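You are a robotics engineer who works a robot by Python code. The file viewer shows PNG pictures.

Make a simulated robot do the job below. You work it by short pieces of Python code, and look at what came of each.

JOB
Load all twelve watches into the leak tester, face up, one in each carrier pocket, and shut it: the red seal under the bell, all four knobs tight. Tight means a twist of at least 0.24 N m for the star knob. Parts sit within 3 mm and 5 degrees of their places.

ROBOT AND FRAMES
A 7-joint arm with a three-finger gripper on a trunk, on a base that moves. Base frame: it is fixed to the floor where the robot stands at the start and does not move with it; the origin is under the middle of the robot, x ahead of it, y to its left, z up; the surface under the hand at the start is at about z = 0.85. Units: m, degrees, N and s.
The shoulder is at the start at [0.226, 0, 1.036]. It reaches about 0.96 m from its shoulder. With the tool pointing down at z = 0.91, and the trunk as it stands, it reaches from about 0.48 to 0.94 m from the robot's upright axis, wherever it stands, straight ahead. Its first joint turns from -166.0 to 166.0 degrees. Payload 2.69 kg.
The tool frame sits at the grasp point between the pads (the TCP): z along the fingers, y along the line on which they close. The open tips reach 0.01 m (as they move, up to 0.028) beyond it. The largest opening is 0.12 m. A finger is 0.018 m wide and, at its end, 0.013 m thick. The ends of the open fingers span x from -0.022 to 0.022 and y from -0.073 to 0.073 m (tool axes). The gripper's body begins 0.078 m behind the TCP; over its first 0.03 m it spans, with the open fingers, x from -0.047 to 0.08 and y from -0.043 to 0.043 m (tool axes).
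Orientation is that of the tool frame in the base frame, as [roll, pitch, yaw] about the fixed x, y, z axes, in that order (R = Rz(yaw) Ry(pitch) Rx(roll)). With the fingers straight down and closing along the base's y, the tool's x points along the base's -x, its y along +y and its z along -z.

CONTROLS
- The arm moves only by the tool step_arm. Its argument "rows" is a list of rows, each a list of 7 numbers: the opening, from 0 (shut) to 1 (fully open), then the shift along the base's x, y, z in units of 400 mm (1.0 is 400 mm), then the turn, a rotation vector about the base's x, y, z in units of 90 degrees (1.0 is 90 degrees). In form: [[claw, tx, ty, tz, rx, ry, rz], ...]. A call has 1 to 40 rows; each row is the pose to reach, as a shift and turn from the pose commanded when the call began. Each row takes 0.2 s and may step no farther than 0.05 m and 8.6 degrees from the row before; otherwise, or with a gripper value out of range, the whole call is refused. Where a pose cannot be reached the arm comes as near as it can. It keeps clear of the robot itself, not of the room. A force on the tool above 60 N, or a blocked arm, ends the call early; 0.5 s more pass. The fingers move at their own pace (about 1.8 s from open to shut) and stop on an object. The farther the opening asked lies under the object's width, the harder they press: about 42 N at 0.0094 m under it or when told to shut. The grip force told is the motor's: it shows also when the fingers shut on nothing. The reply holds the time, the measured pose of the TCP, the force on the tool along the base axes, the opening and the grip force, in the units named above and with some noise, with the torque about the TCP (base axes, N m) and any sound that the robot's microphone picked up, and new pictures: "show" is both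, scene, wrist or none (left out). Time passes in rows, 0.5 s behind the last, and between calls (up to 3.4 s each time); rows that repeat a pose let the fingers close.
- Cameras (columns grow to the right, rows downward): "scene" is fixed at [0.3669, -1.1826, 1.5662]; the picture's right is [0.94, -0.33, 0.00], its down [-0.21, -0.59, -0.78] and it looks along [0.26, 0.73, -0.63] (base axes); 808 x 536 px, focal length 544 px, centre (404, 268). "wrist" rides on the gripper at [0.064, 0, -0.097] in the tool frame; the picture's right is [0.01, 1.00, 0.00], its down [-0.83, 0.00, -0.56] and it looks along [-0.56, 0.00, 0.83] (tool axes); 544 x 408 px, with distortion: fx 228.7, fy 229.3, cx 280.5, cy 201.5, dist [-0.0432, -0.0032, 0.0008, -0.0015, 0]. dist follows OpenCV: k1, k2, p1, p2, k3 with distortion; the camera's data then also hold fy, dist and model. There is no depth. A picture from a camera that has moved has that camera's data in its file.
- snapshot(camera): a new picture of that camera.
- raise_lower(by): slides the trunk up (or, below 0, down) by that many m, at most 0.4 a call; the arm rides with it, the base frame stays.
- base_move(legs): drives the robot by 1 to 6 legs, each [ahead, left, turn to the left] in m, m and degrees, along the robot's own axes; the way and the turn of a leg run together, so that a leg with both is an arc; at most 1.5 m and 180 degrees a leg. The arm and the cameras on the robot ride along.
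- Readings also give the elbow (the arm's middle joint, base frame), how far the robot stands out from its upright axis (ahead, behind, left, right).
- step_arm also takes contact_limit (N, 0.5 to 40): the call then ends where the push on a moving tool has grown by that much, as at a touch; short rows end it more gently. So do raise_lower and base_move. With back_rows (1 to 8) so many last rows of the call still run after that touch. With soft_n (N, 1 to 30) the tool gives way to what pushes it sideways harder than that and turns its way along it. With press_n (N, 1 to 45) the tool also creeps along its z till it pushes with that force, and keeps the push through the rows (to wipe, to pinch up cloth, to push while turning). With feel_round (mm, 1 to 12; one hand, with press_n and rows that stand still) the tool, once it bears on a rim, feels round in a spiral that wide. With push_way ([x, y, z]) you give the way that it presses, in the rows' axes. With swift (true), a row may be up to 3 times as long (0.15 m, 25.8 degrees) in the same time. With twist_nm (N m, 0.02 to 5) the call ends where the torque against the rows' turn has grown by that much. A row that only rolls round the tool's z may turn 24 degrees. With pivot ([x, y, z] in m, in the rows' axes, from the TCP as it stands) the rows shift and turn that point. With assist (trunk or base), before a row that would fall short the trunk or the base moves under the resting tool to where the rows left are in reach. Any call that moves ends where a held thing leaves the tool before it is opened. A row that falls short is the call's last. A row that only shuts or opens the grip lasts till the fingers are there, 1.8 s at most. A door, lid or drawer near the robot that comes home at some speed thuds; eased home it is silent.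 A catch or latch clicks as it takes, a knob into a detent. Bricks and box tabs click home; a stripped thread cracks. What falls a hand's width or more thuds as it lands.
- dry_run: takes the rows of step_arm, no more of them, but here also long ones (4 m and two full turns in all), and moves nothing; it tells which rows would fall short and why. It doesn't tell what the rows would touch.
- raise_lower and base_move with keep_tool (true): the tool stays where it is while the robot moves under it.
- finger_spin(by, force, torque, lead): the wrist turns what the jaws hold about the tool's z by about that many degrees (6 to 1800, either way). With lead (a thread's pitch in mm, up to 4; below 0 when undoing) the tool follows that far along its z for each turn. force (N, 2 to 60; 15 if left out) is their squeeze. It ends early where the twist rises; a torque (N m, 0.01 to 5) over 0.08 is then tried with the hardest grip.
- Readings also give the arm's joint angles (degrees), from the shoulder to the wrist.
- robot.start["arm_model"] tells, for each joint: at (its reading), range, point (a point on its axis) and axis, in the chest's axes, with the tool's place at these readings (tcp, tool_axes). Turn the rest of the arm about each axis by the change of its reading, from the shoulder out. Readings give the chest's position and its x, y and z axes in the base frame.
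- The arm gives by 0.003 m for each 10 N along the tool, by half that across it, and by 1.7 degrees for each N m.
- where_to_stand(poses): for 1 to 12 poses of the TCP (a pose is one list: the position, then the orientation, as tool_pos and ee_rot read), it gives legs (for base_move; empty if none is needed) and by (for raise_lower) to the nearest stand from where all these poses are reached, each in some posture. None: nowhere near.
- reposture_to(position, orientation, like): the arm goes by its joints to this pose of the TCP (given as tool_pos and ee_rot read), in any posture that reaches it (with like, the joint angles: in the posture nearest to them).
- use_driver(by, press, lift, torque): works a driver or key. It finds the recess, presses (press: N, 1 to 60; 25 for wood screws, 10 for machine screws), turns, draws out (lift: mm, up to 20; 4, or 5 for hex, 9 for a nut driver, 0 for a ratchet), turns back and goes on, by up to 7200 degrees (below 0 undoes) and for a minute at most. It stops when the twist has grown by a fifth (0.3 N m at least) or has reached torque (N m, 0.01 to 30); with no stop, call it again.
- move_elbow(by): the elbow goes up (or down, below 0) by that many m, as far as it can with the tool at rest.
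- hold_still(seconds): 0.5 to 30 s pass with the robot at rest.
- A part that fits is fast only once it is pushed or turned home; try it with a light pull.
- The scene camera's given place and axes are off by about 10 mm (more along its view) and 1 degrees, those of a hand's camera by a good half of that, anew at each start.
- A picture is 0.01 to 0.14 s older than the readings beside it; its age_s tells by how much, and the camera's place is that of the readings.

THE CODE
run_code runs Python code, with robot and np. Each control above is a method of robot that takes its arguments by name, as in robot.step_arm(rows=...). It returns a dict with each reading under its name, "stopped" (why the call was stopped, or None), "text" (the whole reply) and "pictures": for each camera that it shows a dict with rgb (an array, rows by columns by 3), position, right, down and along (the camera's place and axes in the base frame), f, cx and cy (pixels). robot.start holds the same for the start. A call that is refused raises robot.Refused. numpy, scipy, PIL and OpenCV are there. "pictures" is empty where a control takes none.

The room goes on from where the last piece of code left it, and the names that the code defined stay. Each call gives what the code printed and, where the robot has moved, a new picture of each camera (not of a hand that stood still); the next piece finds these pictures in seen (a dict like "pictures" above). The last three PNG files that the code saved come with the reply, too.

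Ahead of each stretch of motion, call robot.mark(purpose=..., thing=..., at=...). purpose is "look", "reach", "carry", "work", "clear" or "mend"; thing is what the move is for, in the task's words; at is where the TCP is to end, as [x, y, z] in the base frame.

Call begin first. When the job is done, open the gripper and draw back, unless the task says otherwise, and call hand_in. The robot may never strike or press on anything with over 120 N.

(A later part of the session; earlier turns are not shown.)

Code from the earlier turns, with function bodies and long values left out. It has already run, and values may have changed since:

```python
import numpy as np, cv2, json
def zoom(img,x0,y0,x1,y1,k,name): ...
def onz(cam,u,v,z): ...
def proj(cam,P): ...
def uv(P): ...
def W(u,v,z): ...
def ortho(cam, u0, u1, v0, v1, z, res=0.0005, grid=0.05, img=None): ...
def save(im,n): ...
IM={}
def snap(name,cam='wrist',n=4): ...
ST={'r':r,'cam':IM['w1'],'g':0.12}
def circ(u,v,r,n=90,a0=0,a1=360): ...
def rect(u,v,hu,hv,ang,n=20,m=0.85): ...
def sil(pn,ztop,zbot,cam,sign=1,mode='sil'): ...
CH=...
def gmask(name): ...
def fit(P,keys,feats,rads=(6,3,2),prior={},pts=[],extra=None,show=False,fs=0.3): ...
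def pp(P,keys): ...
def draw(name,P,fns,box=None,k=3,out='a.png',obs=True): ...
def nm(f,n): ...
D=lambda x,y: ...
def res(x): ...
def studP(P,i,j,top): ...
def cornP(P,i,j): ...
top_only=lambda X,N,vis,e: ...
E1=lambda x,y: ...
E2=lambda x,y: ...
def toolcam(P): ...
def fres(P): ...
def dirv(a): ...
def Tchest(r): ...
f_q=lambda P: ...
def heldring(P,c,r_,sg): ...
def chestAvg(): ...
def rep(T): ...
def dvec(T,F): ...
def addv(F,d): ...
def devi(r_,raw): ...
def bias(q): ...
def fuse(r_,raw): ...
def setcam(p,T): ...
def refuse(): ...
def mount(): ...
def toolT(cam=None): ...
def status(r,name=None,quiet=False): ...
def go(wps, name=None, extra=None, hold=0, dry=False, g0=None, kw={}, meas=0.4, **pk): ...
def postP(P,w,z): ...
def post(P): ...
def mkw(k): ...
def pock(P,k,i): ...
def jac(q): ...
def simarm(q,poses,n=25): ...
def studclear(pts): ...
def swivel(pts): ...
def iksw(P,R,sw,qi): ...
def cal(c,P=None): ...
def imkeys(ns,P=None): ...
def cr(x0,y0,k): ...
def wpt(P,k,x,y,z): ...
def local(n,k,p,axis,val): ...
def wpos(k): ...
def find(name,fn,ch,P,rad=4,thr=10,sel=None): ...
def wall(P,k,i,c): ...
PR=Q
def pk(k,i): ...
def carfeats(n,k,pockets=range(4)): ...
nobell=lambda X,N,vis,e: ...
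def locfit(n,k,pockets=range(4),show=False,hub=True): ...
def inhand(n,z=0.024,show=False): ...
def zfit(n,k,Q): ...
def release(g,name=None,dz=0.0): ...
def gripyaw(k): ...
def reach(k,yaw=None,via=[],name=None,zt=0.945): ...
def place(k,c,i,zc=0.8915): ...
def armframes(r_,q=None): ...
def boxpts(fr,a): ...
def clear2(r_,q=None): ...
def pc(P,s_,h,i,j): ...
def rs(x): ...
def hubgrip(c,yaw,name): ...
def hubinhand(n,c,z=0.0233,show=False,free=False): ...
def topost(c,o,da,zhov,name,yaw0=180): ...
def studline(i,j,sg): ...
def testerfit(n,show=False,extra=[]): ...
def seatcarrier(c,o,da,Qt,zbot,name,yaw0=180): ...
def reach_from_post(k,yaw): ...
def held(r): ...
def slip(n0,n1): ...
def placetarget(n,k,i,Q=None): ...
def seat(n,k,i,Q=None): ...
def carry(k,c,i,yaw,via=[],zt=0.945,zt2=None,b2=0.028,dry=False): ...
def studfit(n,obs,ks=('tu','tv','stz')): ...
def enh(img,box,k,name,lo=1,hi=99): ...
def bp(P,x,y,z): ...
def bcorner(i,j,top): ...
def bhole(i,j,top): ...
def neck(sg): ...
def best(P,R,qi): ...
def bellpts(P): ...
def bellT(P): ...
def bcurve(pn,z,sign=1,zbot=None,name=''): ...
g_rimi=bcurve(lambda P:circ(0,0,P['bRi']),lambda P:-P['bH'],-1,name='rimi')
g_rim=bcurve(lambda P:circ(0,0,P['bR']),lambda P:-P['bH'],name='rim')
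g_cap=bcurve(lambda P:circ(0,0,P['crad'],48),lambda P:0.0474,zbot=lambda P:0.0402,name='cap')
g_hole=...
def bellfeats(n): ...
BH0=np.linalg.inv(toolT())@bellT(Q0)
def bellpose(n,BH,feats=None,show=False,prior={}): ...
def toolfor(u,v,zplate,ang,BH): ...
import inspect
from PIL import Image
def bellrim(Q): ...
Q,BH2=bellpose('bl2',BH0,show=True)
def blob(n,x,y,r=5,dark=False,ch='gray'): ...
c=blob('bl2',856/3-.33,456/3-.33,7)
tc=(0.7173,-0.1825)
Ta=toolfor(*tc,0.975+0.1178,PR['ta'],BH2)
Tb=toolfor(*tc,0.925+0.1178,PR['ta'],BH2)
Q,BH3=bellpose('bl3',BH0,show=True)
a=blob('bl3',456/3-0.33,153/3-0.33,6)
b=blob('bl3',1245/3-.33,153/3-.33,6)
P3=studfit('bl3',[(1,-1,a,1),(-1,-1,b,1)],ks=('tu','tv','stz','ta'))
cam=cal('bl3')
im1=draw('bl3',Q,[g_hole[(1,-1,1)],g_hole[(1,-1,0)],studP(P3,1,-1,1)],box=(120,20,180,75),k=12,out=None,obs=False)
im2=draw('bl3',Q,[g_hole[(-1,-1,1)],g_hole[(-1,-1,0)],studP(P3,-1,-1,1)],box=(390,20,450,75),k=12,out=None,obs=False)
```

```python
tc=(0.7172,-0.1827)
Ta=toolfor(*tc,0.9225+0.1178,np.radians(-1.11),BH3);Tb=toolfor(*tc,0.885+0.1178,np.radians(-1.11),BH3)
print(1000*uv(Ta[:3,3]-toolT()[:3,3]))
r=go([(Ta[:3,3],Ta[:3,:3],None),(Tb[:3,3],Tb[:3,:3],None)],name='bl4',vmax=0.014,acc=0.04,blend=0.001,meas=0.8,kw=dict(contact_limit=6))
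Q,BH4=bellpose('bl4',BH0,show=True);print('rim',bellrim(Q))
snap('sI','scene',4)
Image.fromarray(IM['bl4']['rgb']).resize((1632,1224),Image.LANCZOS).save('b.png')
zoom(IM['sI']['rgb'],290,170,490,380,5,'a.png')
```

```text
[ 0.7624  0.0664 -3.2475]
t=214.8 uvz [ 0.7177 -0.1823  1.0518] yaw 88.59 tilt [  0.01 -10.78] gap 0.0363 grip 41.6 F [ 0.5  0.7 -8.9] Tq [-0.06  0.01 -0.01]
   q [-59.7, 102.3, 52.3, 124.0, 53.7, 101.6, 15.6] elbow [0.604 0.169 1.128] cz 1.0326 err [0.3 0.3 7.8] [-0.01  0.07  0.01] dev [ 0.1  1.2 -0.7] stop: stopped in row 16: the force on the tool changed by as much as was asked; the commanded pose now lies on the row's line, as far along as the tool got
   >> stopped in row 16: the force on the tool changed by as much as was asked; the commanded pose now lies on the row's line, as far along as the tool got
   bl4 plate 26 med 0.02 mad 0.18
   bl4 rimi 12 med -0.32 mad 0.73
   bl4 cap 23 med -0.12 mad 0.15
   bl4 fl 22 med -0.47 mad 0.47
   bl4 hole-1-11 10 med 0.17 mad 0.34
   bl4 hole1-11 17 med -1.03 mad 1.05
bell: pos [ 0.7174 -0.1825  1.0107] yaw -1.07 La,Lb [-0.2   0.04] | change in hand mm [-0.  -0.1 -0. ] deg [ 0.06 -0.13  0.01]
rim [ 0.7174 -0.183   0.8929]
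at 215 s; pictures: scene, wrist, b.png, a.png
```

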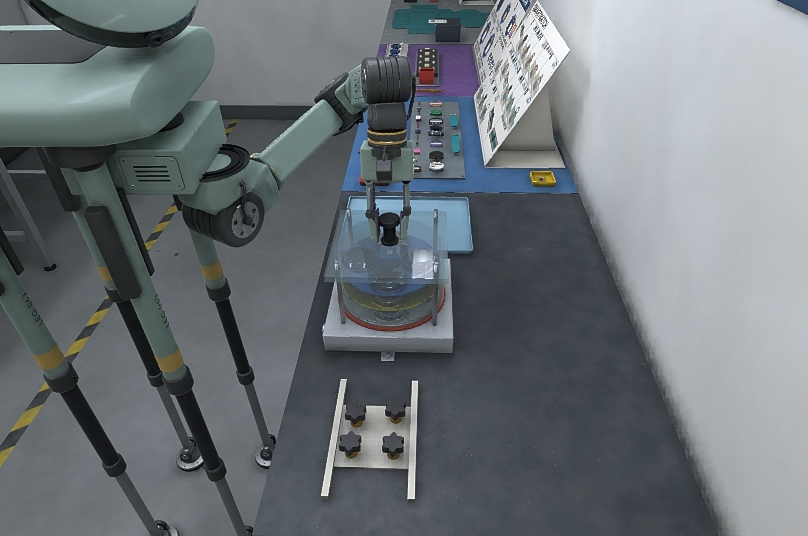

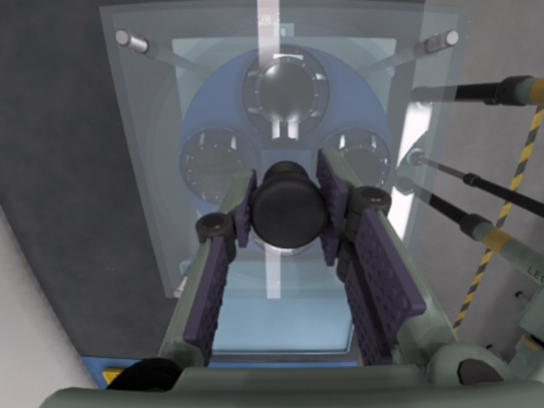

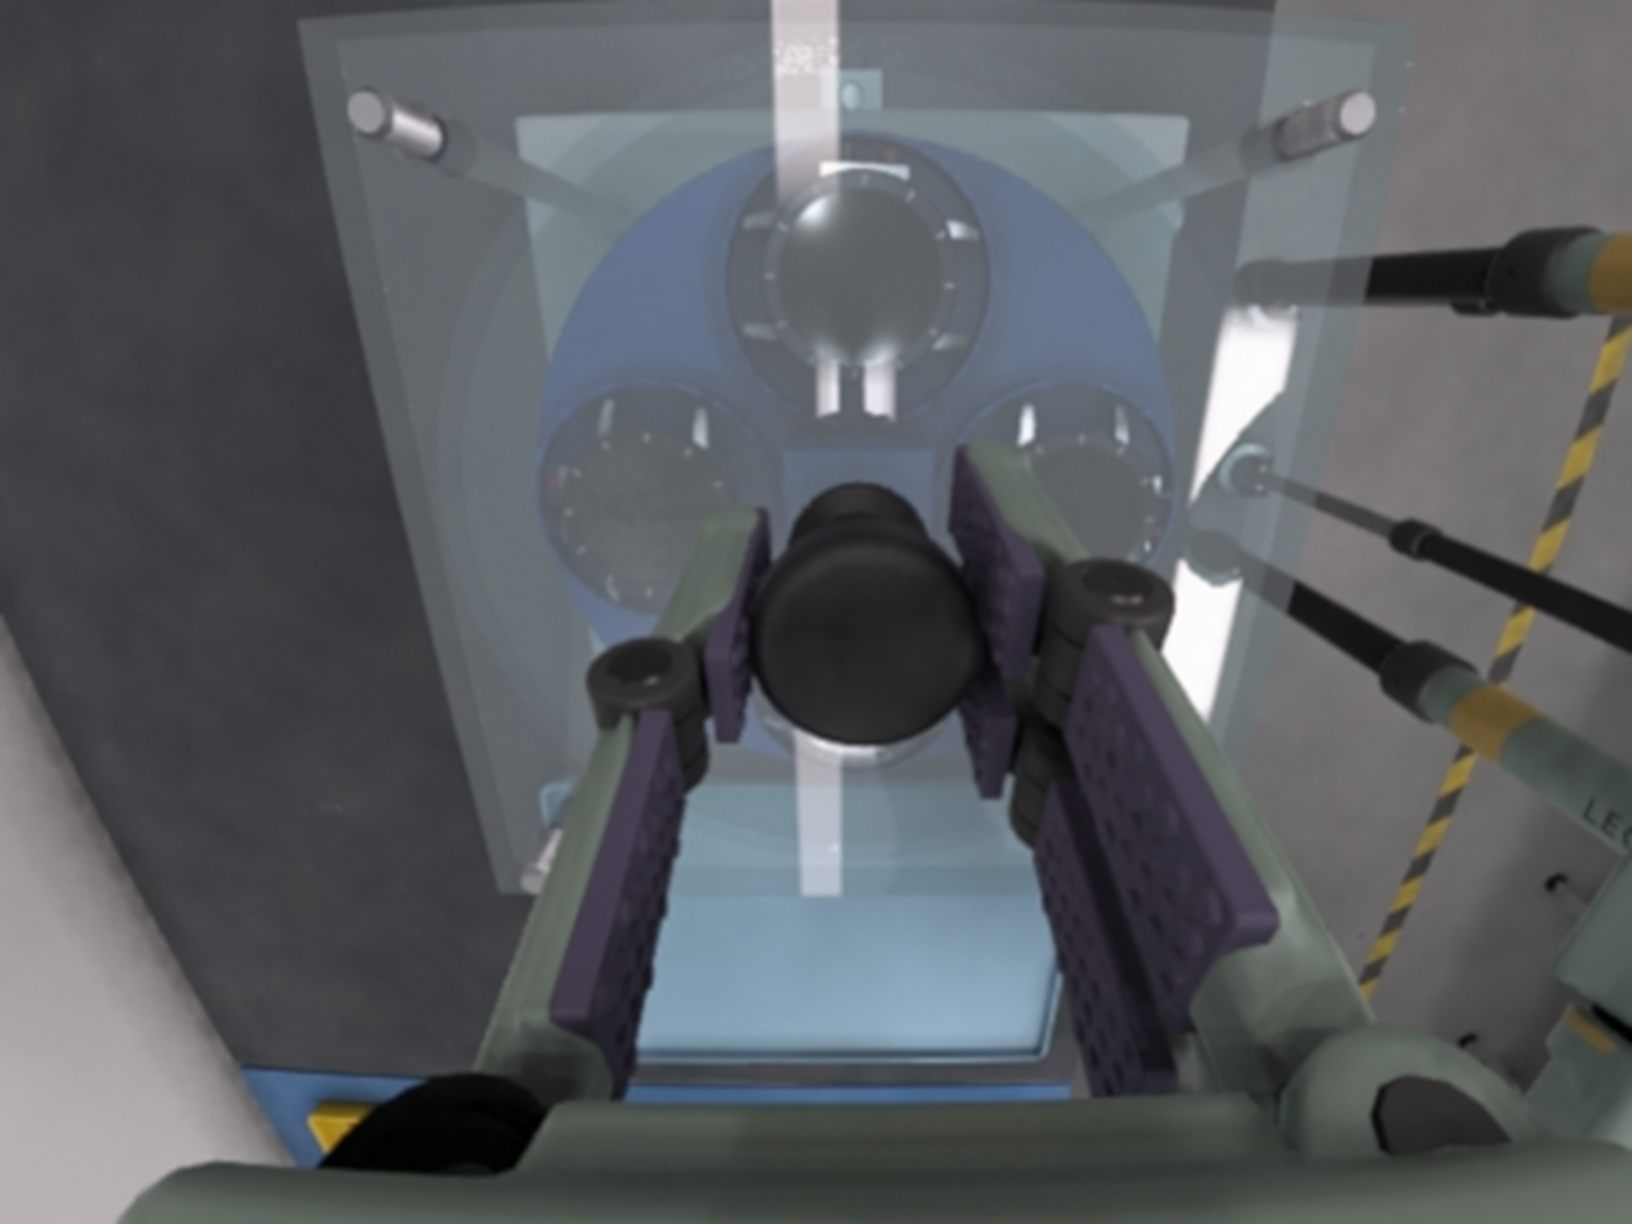

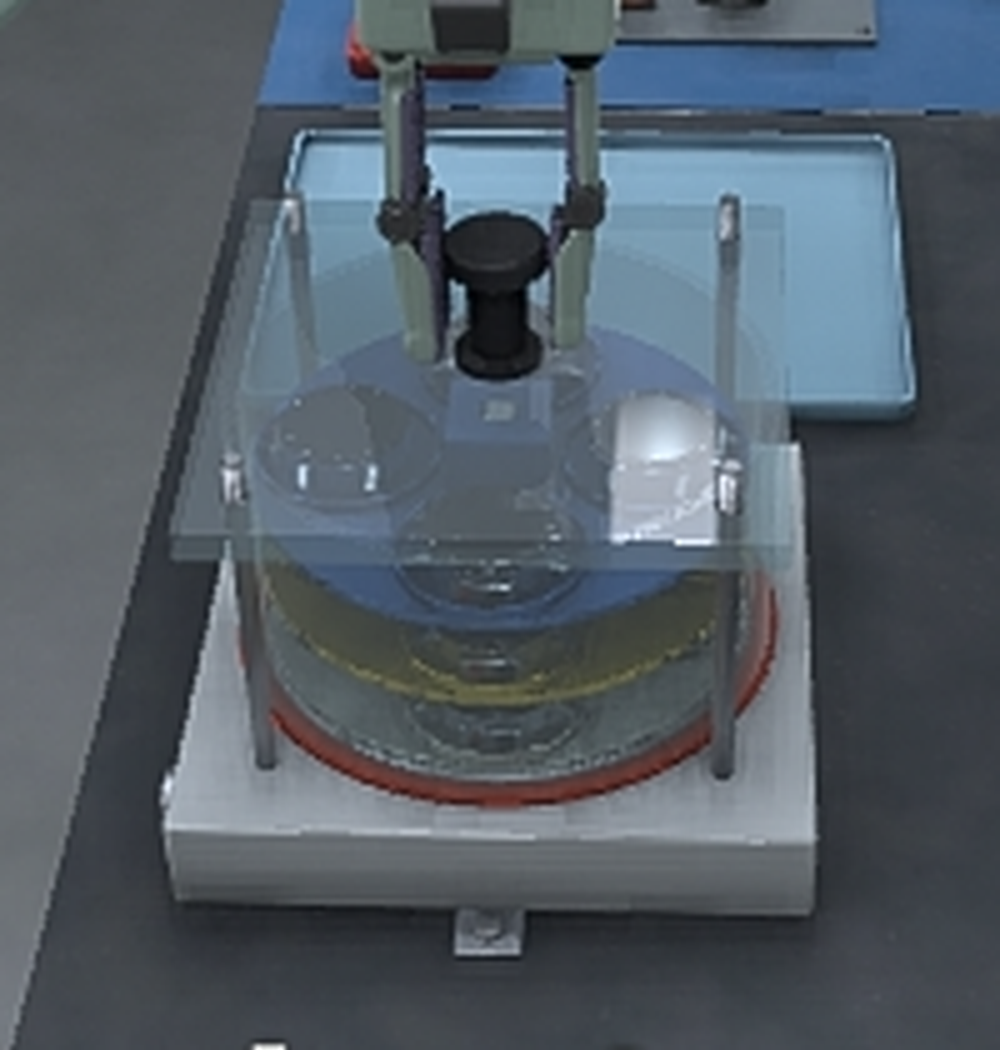

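```python
T=toolT()
r=go([(T[:3,3]+[0,0,-0.0035],None,None)],name='bl5',vmax=0.008,acc=0.04,hold=2,meas=1)
Q,BH5=bellpose('bl5',BH0,show=True);print('rim',bellrim(Q))
snap('sJ','scene',6)
a=blob('bl5',368/3-0.33,112/3-0.33,6);b=blob('bl5',1356/3-.33,112/3-.33,6)
P3=studfit('bl5',[(1,-1,a,1),(-1,-1,b,1)],ks=('tu','tv','stz','ta'))
ims=[cv2.resize(IM[n]['rgb'][290:350,330:460],None,fx=10,fy=10,interpolation=cv2.INTER_CUBIC) for n in ('sH','sJ')]
save(np.vstack(ims),'a.png')
```

```text
t=215.9 uvz [ 0.7167 -0.1817  1.0516] yaw 88.51 tilt [  0.   -10.79] gap 0.0363 grip 42.2 F [ 2.7  0.7 -0.8] Tq [-0.04  0.16 -0.09]
   q [-61.7, 105.1, 53.4, 123.8, 52.1, 99.1, 17.7] elbow [0.592 0.175 1.142] cz 1.0304 err [-1.   0.6  3.3] [-0.01 -0.01 -0.08] dev [ 1.4  0.4 -0.4] stop: None
   >> mean force: [3.55, -0.82, -0.58]
   bl5 plate 24 med 0.06 mad 0.28
   bl5 rimi 16 med -0.19 mad 0.85
   bl5 cap 22 med -0.15 mad 0.24
   bl5 fl 22 med -0.49 mad 0.49
   bl5 hole-1-11 13 med 0.12 mad 0.72
   bl5 hole1-11 15 med -0.42 mad 0.42
bell: pos [ 0.7165 -0.1818  1.0103] yaw -1.26 La,Lb [-0.17  0.12] | change in hand mm [-0.1  0.  -0.2] deg [-0.05 -0.09  0.09]
rim [ 0.7162 -0.1822  0.8925]
{'tu': np.float64(0.7161), 'tv': np.float64(-0.1817), 'stz': np.float64(1.0263), 'ta': np.float64(-0.0199)} [-0.  0. -0.  0.]
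at 216 s; pictures: scene, wrist, a.png
```

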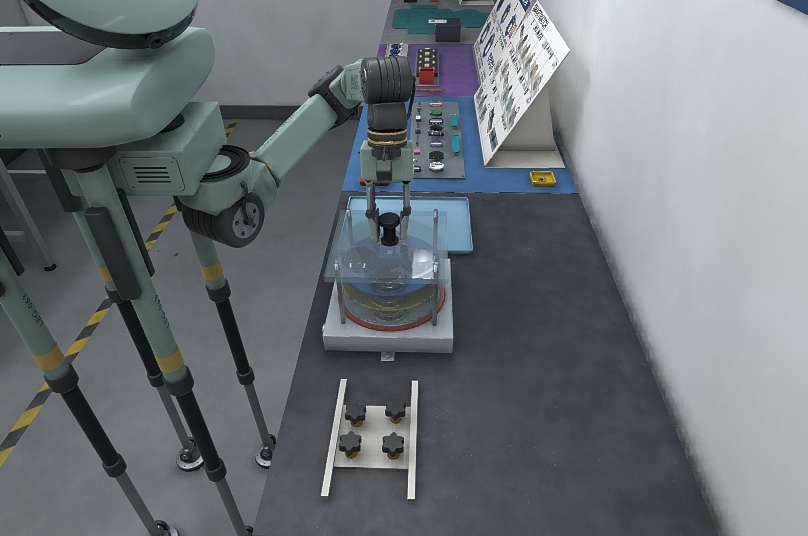

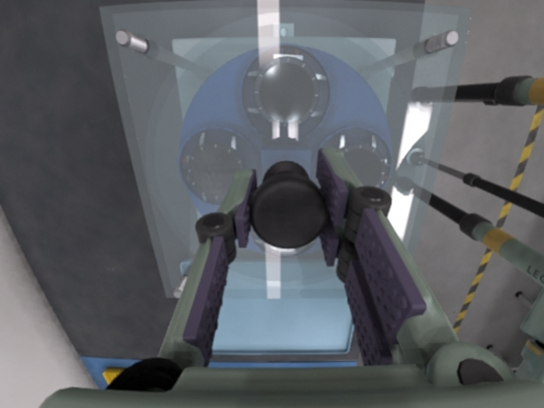

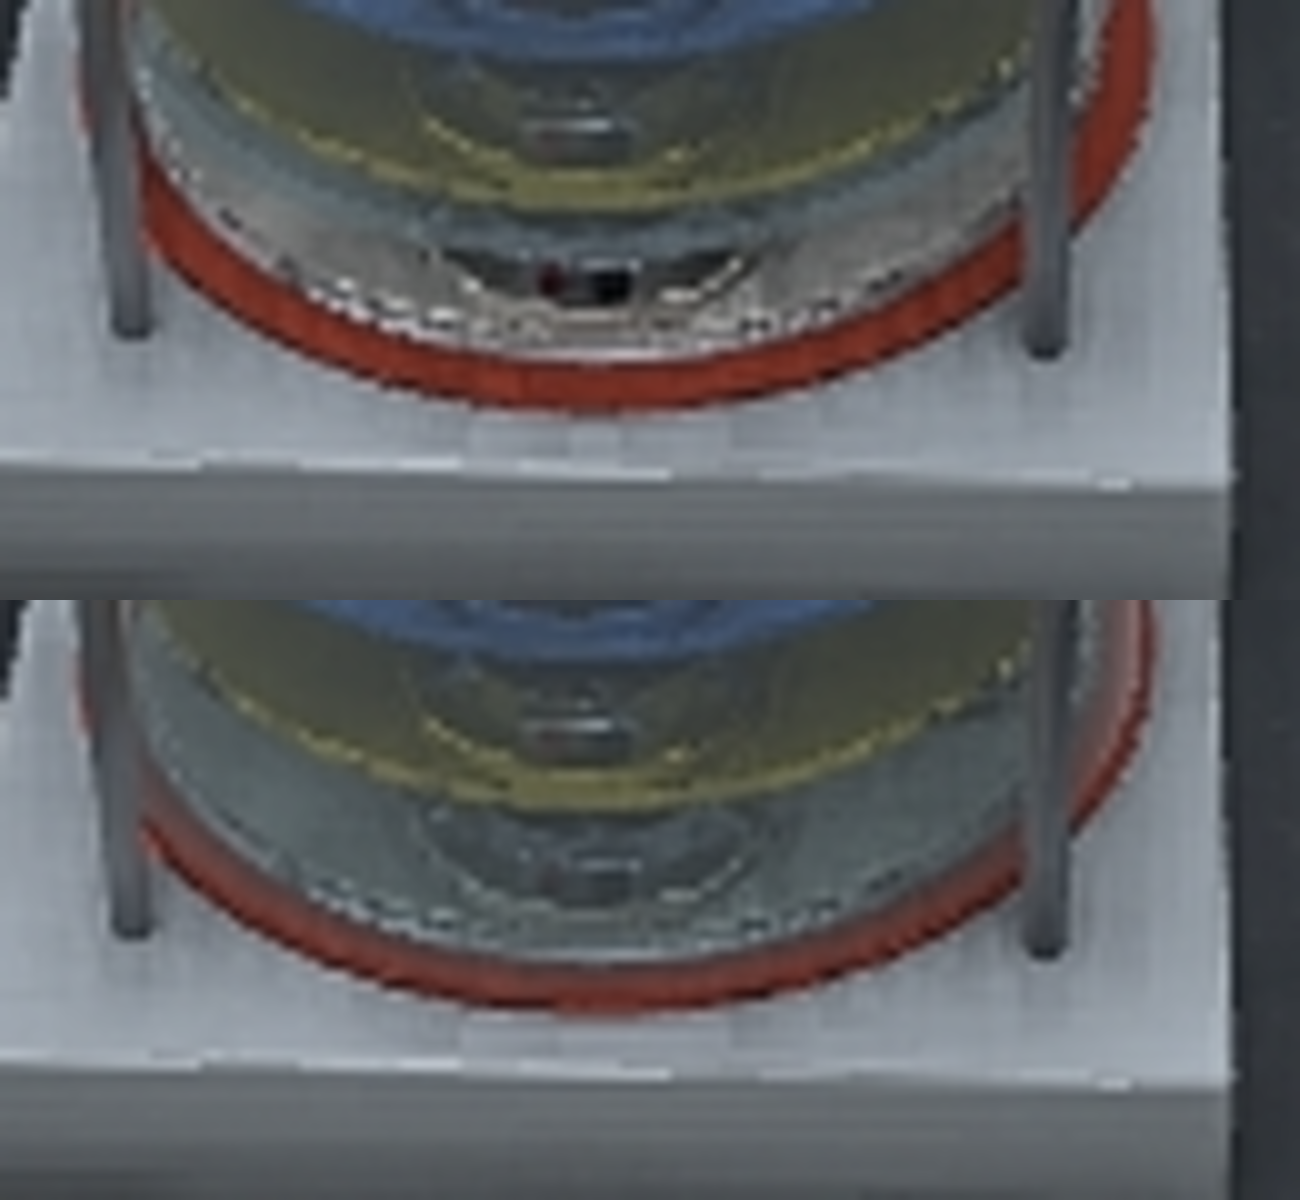

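```python
snap('sJ','scene',16)
from scipy.ndimage import map_coordinates
def radprof(n,a0,a1,z,rs):
    cam=cal(n);I=IM[n]['rgb'].astype(float);out=[]
    for r_ in rs:
        a=np.radians(np.linspace(a0,a1,60));X=np.array([W(0.7169+r_*np.cos(t),-0.1818+r_*np.sin(t),z) for t in a]);p=proj(cam,X)
        out.append([map_coordinates(I[...,c],[p[:,1],p[:,0]],order=3).mean() for c in range(3)])
    return np.array(out)
rs=np.arange(0.080,0.118,0.001)
for a0,a1 in [(-105,-75),(-25,5)]:
    A=radprof('sH',a0,a1,0.8868,rs);B=radprof('sJ',a0,a1,0.8868,rs);C=radprof('s5',a0,a1,0.8868,rs)
    print(a0,a1)
    for r_,x,y,c in zip(rs,A,B,C): print('%.3f'%r_,x.round(0),y.round(0),c.round(0))
cam=cal('sJ');print(uv(cam['position']))
print({k:PR[k] for k in ['rz','rt','rlz','ro','ri']})
```

```text
-105 -75
0.080 [109. 106. 104.] [81. 89. 91.] [102. 108. 117.]
0.081 [117. 115. 113.] [84. 93. 95.] [101. 107. 116.]
0.082 [119. 117. 116.] [85. 94. 97.] [ 97. 103. 112.]
0.083 [113. 112. 112.] [83. 93. 96.] [ 95. 100. 109.]
0.084 [113. 111. 113.] [ 87.  97. 101.] [103. 108. 116.]
0.085 [129. 125. 128.] [100. 109. 114.] [125. 130. 138.]
0.086 [148. 141. 144.] [114. 121. 126.] [146. 150. 158.]
0.087 [149. 135. 138.] [115. 118. 123.] [142. 146. 154.]
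0.088 [127. 103. 105.] [100.  98. 102.] [109. 113. 120.]
0.089 [99. 65. 65.] [83. 74. 77.] [70. 75. 82.]
0.090 [88. 43. 40.] [76. 60. 62.] [57. 62. 70.]
0.091 [94. 41. 35.] [80. 57. 57.] [74. 80. 88.]
0.092 [106.  45.  37.] [88. 59. 58.] [104. 110. 118.]
0.093 [114.  48.  38.] [96. 60. 58.] [126. 133. 141.]
0.094 [117.  48.  37.] [100.  60.  57.] [135. 142. 151.]
0.095 [118.  48.  37.] [103.  59.  55.] [136. 144. 152.]
0.096 [117.  49.  38.] [105.  57.  52.] [137. 145. 153.]
0.097 [113.  48.  38.] [102.  52.  48.] [139. 147. 156.]
0.098 [103.  44.  36.] [93. 45. 41.] [141. 150. 158.]
0.099 [93. 41. 36.] [83. 39. 36.] [142. 151. 160.]
0.100 [91. 50. 48.] [80. 44. 43.] [142. 151. 160.]
0.101 [103.  74.  74.] [92. 65. 66.] [142. 151. 159.]
0.102 [120. 102. 105.] [112.  95.  98.] [142. 151. 159.]
0.103 [131. 122. 127.] [126. 118. 123.] [143. 151. 160.]
0.104 [133. 131. 137.] [131. 129. 135.] [144. 153. 161.]
0.105 [131. 134. 142.] [131. 134. 141.] [145. 154. 163.]
0.106 [132. 138. 146.] [134. 139. 147.] [147. 156. 165.]
0.107 [136. 143. 151.] [138. 145. 153.] [148. 157. 166.]
0.108 [137. 145. 153.] [139. 147. 155.] [149. 158. 166.]
0.109 [136. 144. 152.] [138. 146. 154.] [149. 158. 166.]
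0.110 [135. 143. 151.] [137. 144. 153.] [149. 159. 167.]
0.111 [135. 142. 151.] [137. 144. 152.] [151. 160. 169.]
0.112 [137. 145. 153.] [138. 146. 154.] [153. 161. 170.]
0.113 [143. 150. 158.] [143. 150. 158.] [153. 162. 170.]
0.114 [150. 157. 165.] [149. 156. 164.] [152. 160. 168.]
0.115 [156. 163. 171.] [156. 163. 171.] [149. 156. 163.]
0.116 [157. 164. 171.] [157. 164. 172.] [142. 149. 155.]
0.117 [147. 154. 161.] [148. 155. 162.] [129. 136. 142.]
-25 5
0.080 [82. 86. 86.] [74. 79. 79.] [120. 127. 138.]
0.081 [78. 81. 82.] [73. 77. 78.] [ 99. 106. 116.]
0.082 [75. 78. 79.] [72. 76. 78.] [ 92.  99. 108.]
0.083 [73. 75. 77.] [70. 74. 77.] [ 88.  94. 102.]
0.084 [69. 72. 74.] [67. 71. 74.] [82. 88. 95.]
0.085 [64. 67. 70.] [63. 67. 71.] [75. 81. 88.]
0.086 [59. 62. 66.] [59. 63. 67.] [69. 75. 82.]
0.087 [59. 63. 67.] [58. 62. 66.] [69. 75. 81.]
0.088 [67. 71. 74.] [64. 68. 72.] [77. 83. 90.]
0.089 [80. 81. 85.] [74. 78. 82.] [ 87.  93. 100.]
0.090 [88. 85. 88.] [81. 84. 88.] [ 89.  95. 102.]
0.091 [91. 81. 82.] [82. 82. 86.] [ 90.  97. 104.]
0.092 [91. 71. 71.] [81. 78. 81.] [111. 118. 126.]
0.093 [90. 58. 55.] [83. 75. 77.] [141. 149. 157.]
0.094 [92. 48. 44.] [86. 74. 75.] [155. 164. 172.]
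0.095 [98. 45. 39.] [92. 75. 76.] [153. 162. 171.]
0.096 [103.  45.  37.] [98. 78. 78.] [152. 161. 170.]
0.097 [107.  45.  37.] [106.  83.  83.] [156. 166. 175.]
0.098 [110.  46.  38.] [116.  89.  89.] [159. 168. 178.]
0.099 [108.  46.  38.] [116.  85.  84.] [159. 169. 178.]
0.100 [102.  44.  38.] [99. 65. 64.] [160. 169. 179.]
0.101 [96. 47. 43.] [82. 49. 48.] [161. 171. 181.]
0.102 [101.  65.  64.] [86. 59. 60.] [163. 173. 183.]
0.103 [117.  95.  96.] [107.  89.  92.] [165. 175. 185.]
0.104 [126. 117. 121.] [121. 113. 117.] [166. 176. 186.]
0.105 [124. 124. 130.] [120. 120. 126.] [167. 177. 187.]
0.106 [121. 126. 133.] [117. 122. 129.] [168. 178. 188.]
0.107 [123. 131. 138.] [120. 127. 134.] [169. 179. 189.]
0.108 [128. 136. 143.] [124. 132. 139.] [169. 179. 189.]
0.109 [131. 139. 147.] [128. 136. 143.] [169. 179. 189.]
0.110 [133. 141. 149.] [130. 138. 145.] [170. 180. 190.]
0.111 [133. 141. 149.] [130. 138. 145.] [171. 181. 191.]
0.112 [132. 140. 148.] [129. 137. 144.] [172. 181. 191.]
0.113 [134. 142. 150.] [132. 140. 147.] [170. 179. 188.]
0.114 [139. 147. 154.] [138. 145. 152.] [162. 171. 180.]
0.115 [130. 138. 144.] [129. 137. 143.] [143. 151. 159.]
0.116 [104. 111. 117.] [103. 110. 117.] [115. 123. 130.]
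0.117 [82. 89. 95.] [82. 88. 95.] [ 93. 101. 107.]
[ 0.7678 -0.9658  1.5689]
{'rz': np.float64(0.8601360246813552), 'rt': np.float64(0.0007005776473337532), 'rlz': np.float64(0.8565788544800342), 'ro': np.float64(0.10290277665517024), 'ri': np.float64(0.09222770195292858)}
at 216 s; pictures: none, as the robot has not moved
```

```python
X=W(0.705,-0.48,0.87);L=[]
for n in IM:
    cam=cal(n);d=X-cam['position'];dep=d@cam['along']
    if dep<0.45*np.linalg.norm(d): continue
    p=proj(cam,X)[0];H,Wd=IM[n]['rgb'].shape[:2]
    if 10<p[0]<Wd-10 and 10<p[1]<H-10 and 'dist' in cam:
        L.append(n);print(n,p.round(0),'dist %.3f'%np.linalg.norm(d),uv(cam['position']).round(3))
def tile(n,X,half=0.075,S=400):
    cam=cal(n);p=proj(cam,X)[0];f=cam['f'];h=half*f/((X-cam['position'])@cam['along']);k=S/(2*h)
    M=np.array([[k,0,S/2-k*p[0]],[0,k,S/2-k*p[1]]]);im=cv2.warpAffine(IM[n]['rgb'],M,(S,S),flags=cv2.INTER_CUBIC);cv2.putText(im,n,(5,20),0,0.7,(0,255,0),2);return im
L2=[n for n in L if np.linalg.norm(X-cal(n)['position'])<0.47][:19]+['sJ']
T_=[tile(n,X) for n in L2]
while len(T_)%4: T_.append(T_[0]*0)
save(np.vstack([np.hstack(T_[i:i+4]) for i in range(0,len(T_),4)]),'a.png')
```

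```text
w2 [204. 138.] dist 0.235 [ 0.644 -0.402  1.083]
w3 [126. 187.] dist 0.179 [ 0.654 -0.366  0.998]
w4 [108. 202.] dist 0.164 [ 0.655 -0.368  0.979]
w5 [196. 121.] dist 0.337 [ 0.651 -0.357  1.179]
h41 [461. 335.] dist 0.382 [ 0.997 -0.272  1.001]
p41 [471. 348.] dist 0.380 [ 0.998 -0.269  0.986]
p41b [470. 349.] dist 0.378 [ 0.997 -0.27   0.986]
r41 [470. 349.] dist 0.378 [ 0.997 -0.27   0.985]
last [471. 349.] dist 0.377 [ 0.997 -0.27   0.985]
h42 [ 86. 358.] dist 0.452 [ 0.988 -0.151  0.996]
p42 [ 80. 368.] dist 0.450 [ 0.989 -0.15   0.984]
r42 [ 80. 368.] dist 0.450 [ 0.989 -0.15   0.984]
h31 [ 34. 313.] dist 0.374 [ 0.982 -0.264  0.998]
p31 [ 27. 324.] dist 0.369 [ 0.982 -0.264  0.985]
r31 [ 26. 324.] dist 0.370 [ 0.982 -0.264  0.985]
h32 [430. 375.] dist 0.471 [ 1.11  -0.276  0.997]
p32 [433. 383.] dist 0.468 [ 1.11  -0.276  0.986]
r32 [433. 382.] dist 0.469 [ 1.11  -0.275  0.987]
gW [447. 364.] dist 0.422 [ 1.053 -0.274  0.991]
lW [439. 348.] dist 0.428 [ 1.053 -0.274  1.011]
h12 [ 83. 381.] dist 0.547 [ 1.022 -0.053  0.998]
p12 [ 79. 389.] dist 0.542 [ 1.021 -0.055  0.985]
r12 [ 79. 389.] dist 0.542 [ 1.021 -0.055  0.985]
hB [ 32. 122.] dist 0.400 [ 0.649 -0.185  1.135]
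aL [447. 153.] dist 0.370 [ 0.924 -0.537  1.163]
gL [477. 161.] dist 0.333 [ 0.924 -0.536  1.113]
lL [459. 156.] dist 0.354 [ 0.925 -0.536  1.142]
uL [367.  76.] dist 0.460 [ 0.853 -0.432  1.303]
bl0 [367.  75.] dist 0.459 [ 0.853 -0.431  1.302]
at 216 s; pictures: a.png
```

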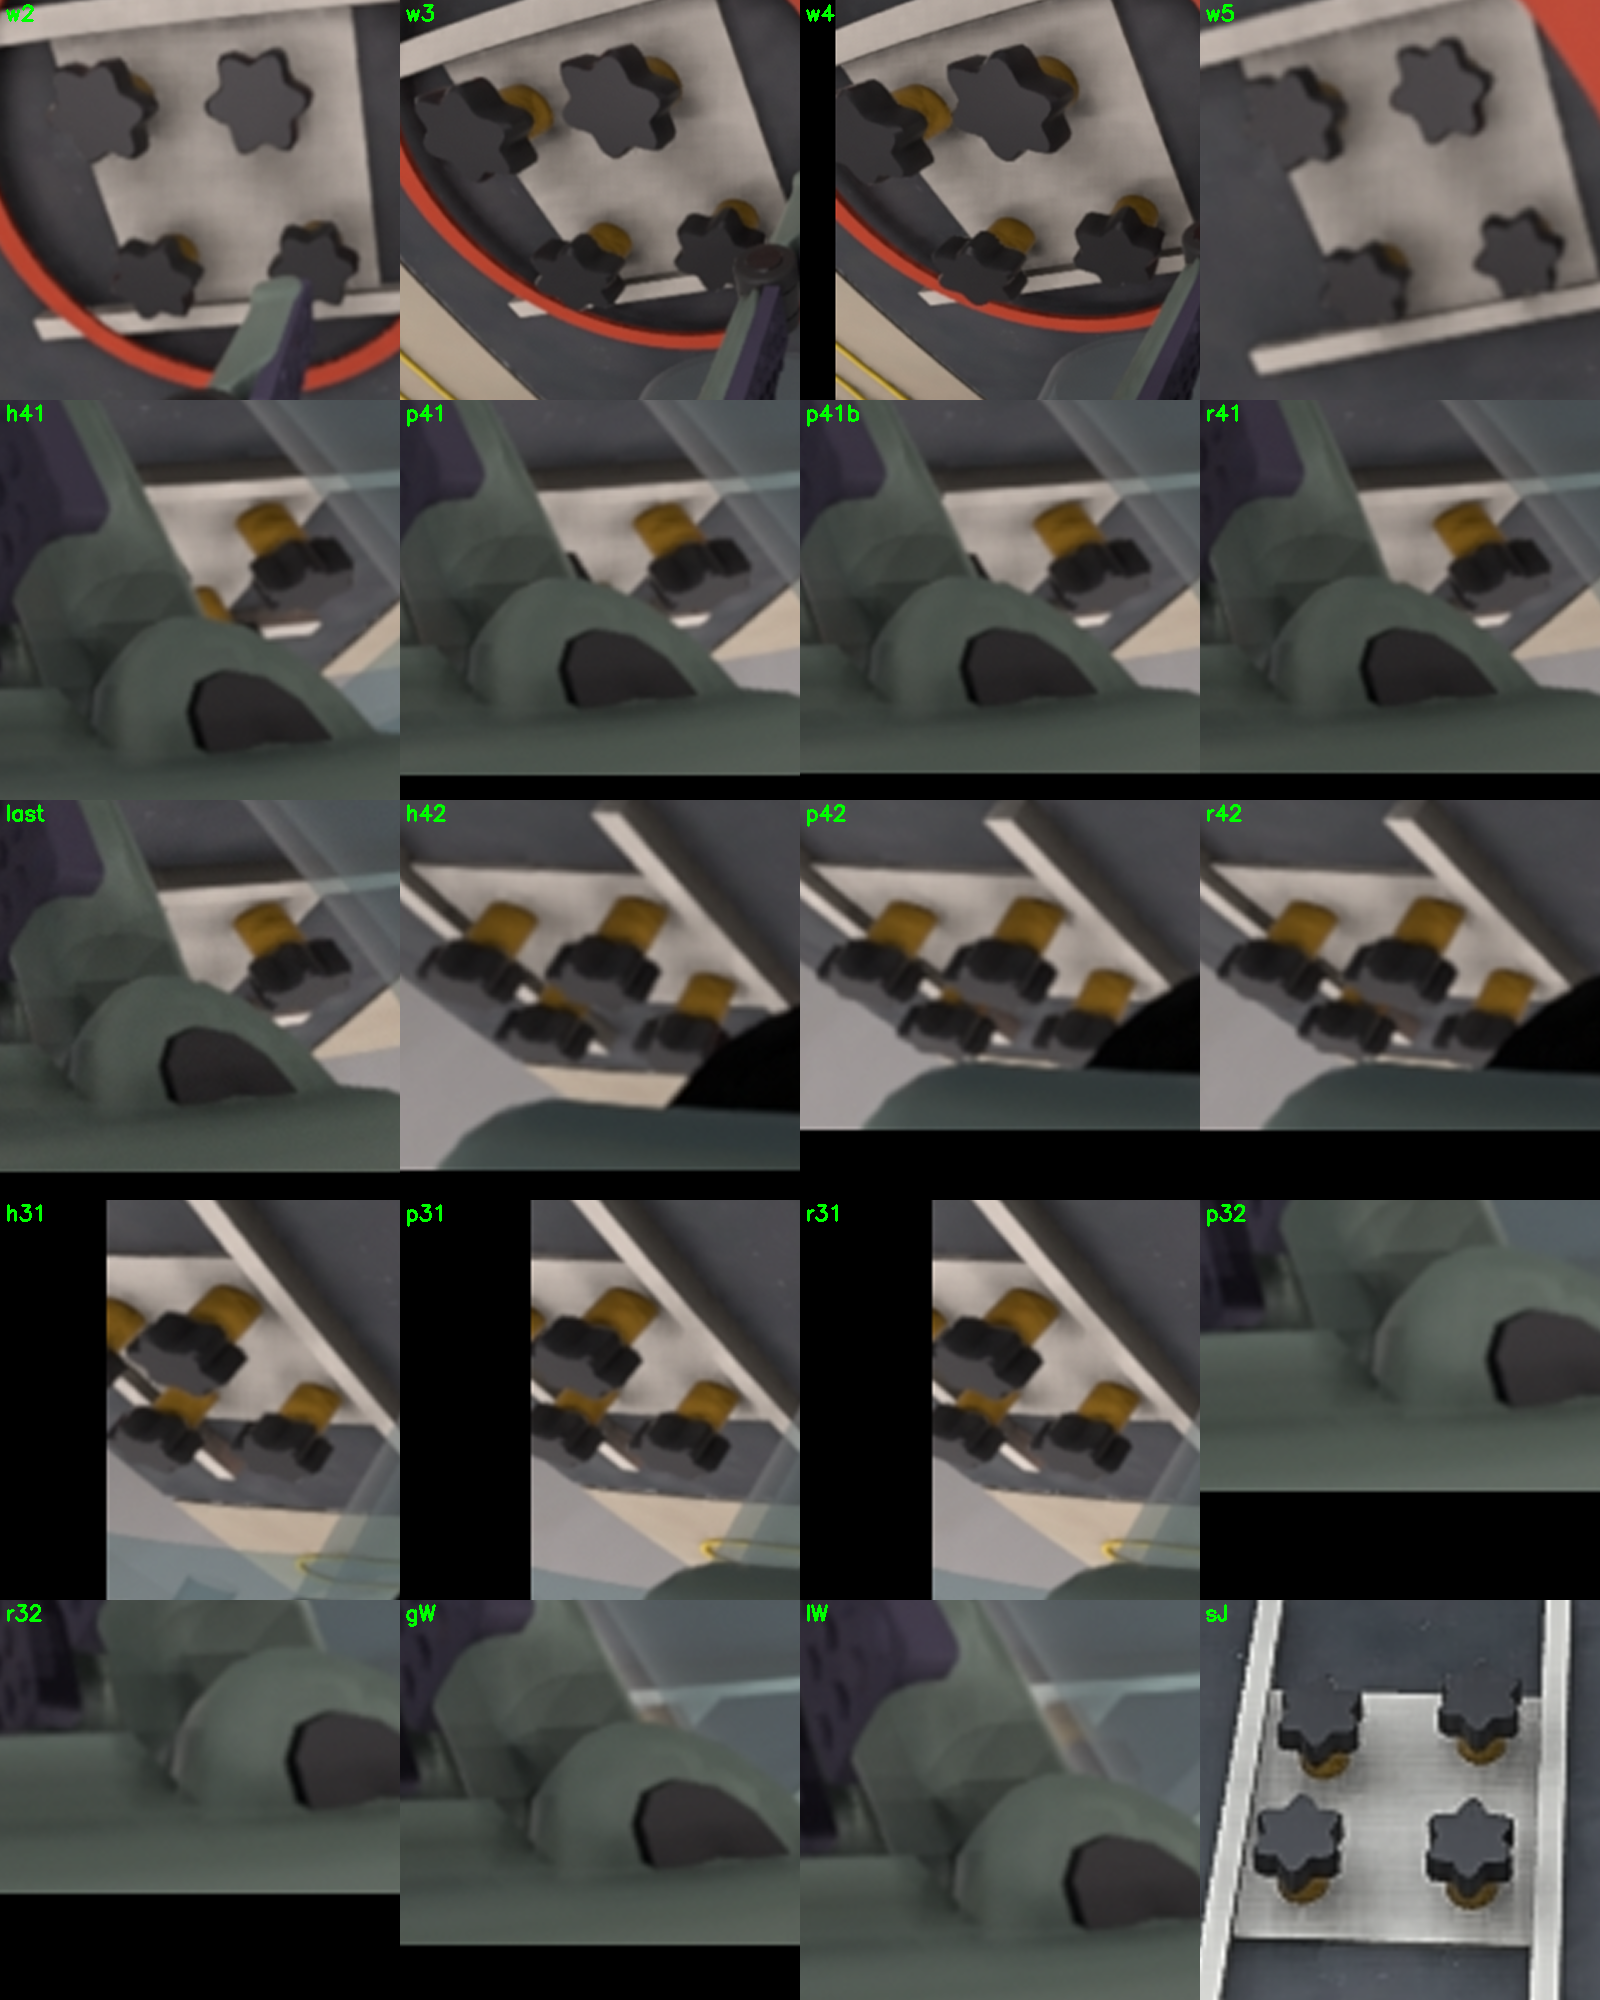

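```python
def gam(im,g=0.6): return (255*(im/255.)**g).astype(np.uint8)
T_=[gam(ortho(cal(n),0.64,0.77,-0.54,-0.41,0.886,res=0.00025,grid=0.02)) for n in ('w2','w3','w4','w5','aL','sJ')]
save(np.vstack([np.hstack(T_[:3]),np.hstack(T_[3:])]),'a.png')
T_=[gam(tile(n,X,0.07,780)) for n in ('w3','w4','h42','aL')]
save(np.vstack([np.hstack(T_[:2]),np.hstack(T_[2:])]),'b.png')
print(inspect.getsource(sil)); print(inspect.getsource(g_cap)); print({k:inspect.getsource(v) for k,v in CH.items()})
```

```text
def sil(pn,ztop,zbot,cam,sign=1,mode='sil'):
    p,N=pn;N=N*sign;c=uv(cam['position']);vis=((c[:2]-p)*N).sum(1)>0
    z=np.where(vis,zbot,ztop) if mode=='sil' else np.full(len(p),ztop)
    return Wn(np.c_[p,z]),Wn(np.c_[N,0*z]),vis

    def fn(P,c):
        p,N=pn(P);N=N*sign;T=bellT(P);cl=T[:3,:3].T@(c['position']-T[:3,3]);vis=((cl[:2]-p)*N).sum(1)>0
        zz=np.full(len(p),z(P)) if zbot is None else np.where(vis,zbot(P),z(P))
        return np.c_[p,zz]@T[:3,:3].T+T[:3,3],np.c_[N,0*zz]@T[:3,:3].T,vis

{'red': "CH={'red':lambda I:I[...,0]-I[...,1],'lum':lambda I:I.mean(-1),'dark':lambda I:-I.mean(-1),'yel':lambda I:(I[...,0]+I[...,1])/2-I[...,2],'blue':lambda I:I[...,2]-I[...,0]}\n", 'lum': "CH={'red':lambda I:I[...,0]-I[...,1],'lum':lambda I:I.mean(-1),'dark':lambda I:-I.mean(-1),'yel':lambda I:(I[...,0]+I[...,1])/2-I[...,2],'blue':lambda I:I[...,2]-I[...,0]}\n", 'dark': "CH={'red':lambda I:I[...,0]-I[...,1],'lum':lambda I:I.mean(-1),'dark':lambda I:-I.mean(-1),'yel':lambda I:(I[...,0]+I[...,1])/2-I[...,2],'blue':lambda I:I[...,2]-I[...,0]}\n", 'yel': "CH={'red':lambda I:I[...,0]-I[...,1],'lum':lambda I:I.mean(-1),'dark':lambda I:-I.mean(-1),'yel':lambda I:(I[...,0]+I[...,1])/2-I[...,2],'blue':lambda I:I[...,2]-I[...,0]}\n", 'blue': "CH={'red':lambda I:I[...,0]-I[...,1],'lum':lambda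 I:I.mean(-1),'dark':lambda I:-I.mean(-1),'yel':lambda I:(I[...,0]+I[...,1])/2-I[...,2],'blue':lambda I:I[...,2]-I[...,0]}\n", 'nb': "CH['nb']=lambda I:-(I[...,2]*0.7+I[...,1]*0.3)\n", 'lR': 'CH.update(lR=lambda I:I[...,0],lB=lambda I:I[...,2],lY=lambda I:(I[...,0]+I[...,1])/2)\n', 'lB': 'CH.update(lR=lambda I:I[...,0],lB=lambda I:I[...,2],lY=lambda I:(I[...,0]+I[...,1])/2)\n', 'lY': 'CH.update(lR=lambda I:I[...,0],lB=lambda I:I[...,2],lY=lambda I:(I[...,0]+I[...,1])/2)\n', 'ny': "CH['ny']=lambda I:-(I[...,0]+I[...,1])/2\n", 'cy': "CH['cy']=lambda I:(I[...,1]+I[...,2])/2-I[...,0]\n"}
at 216 s; pictures: a.png, b.png
```

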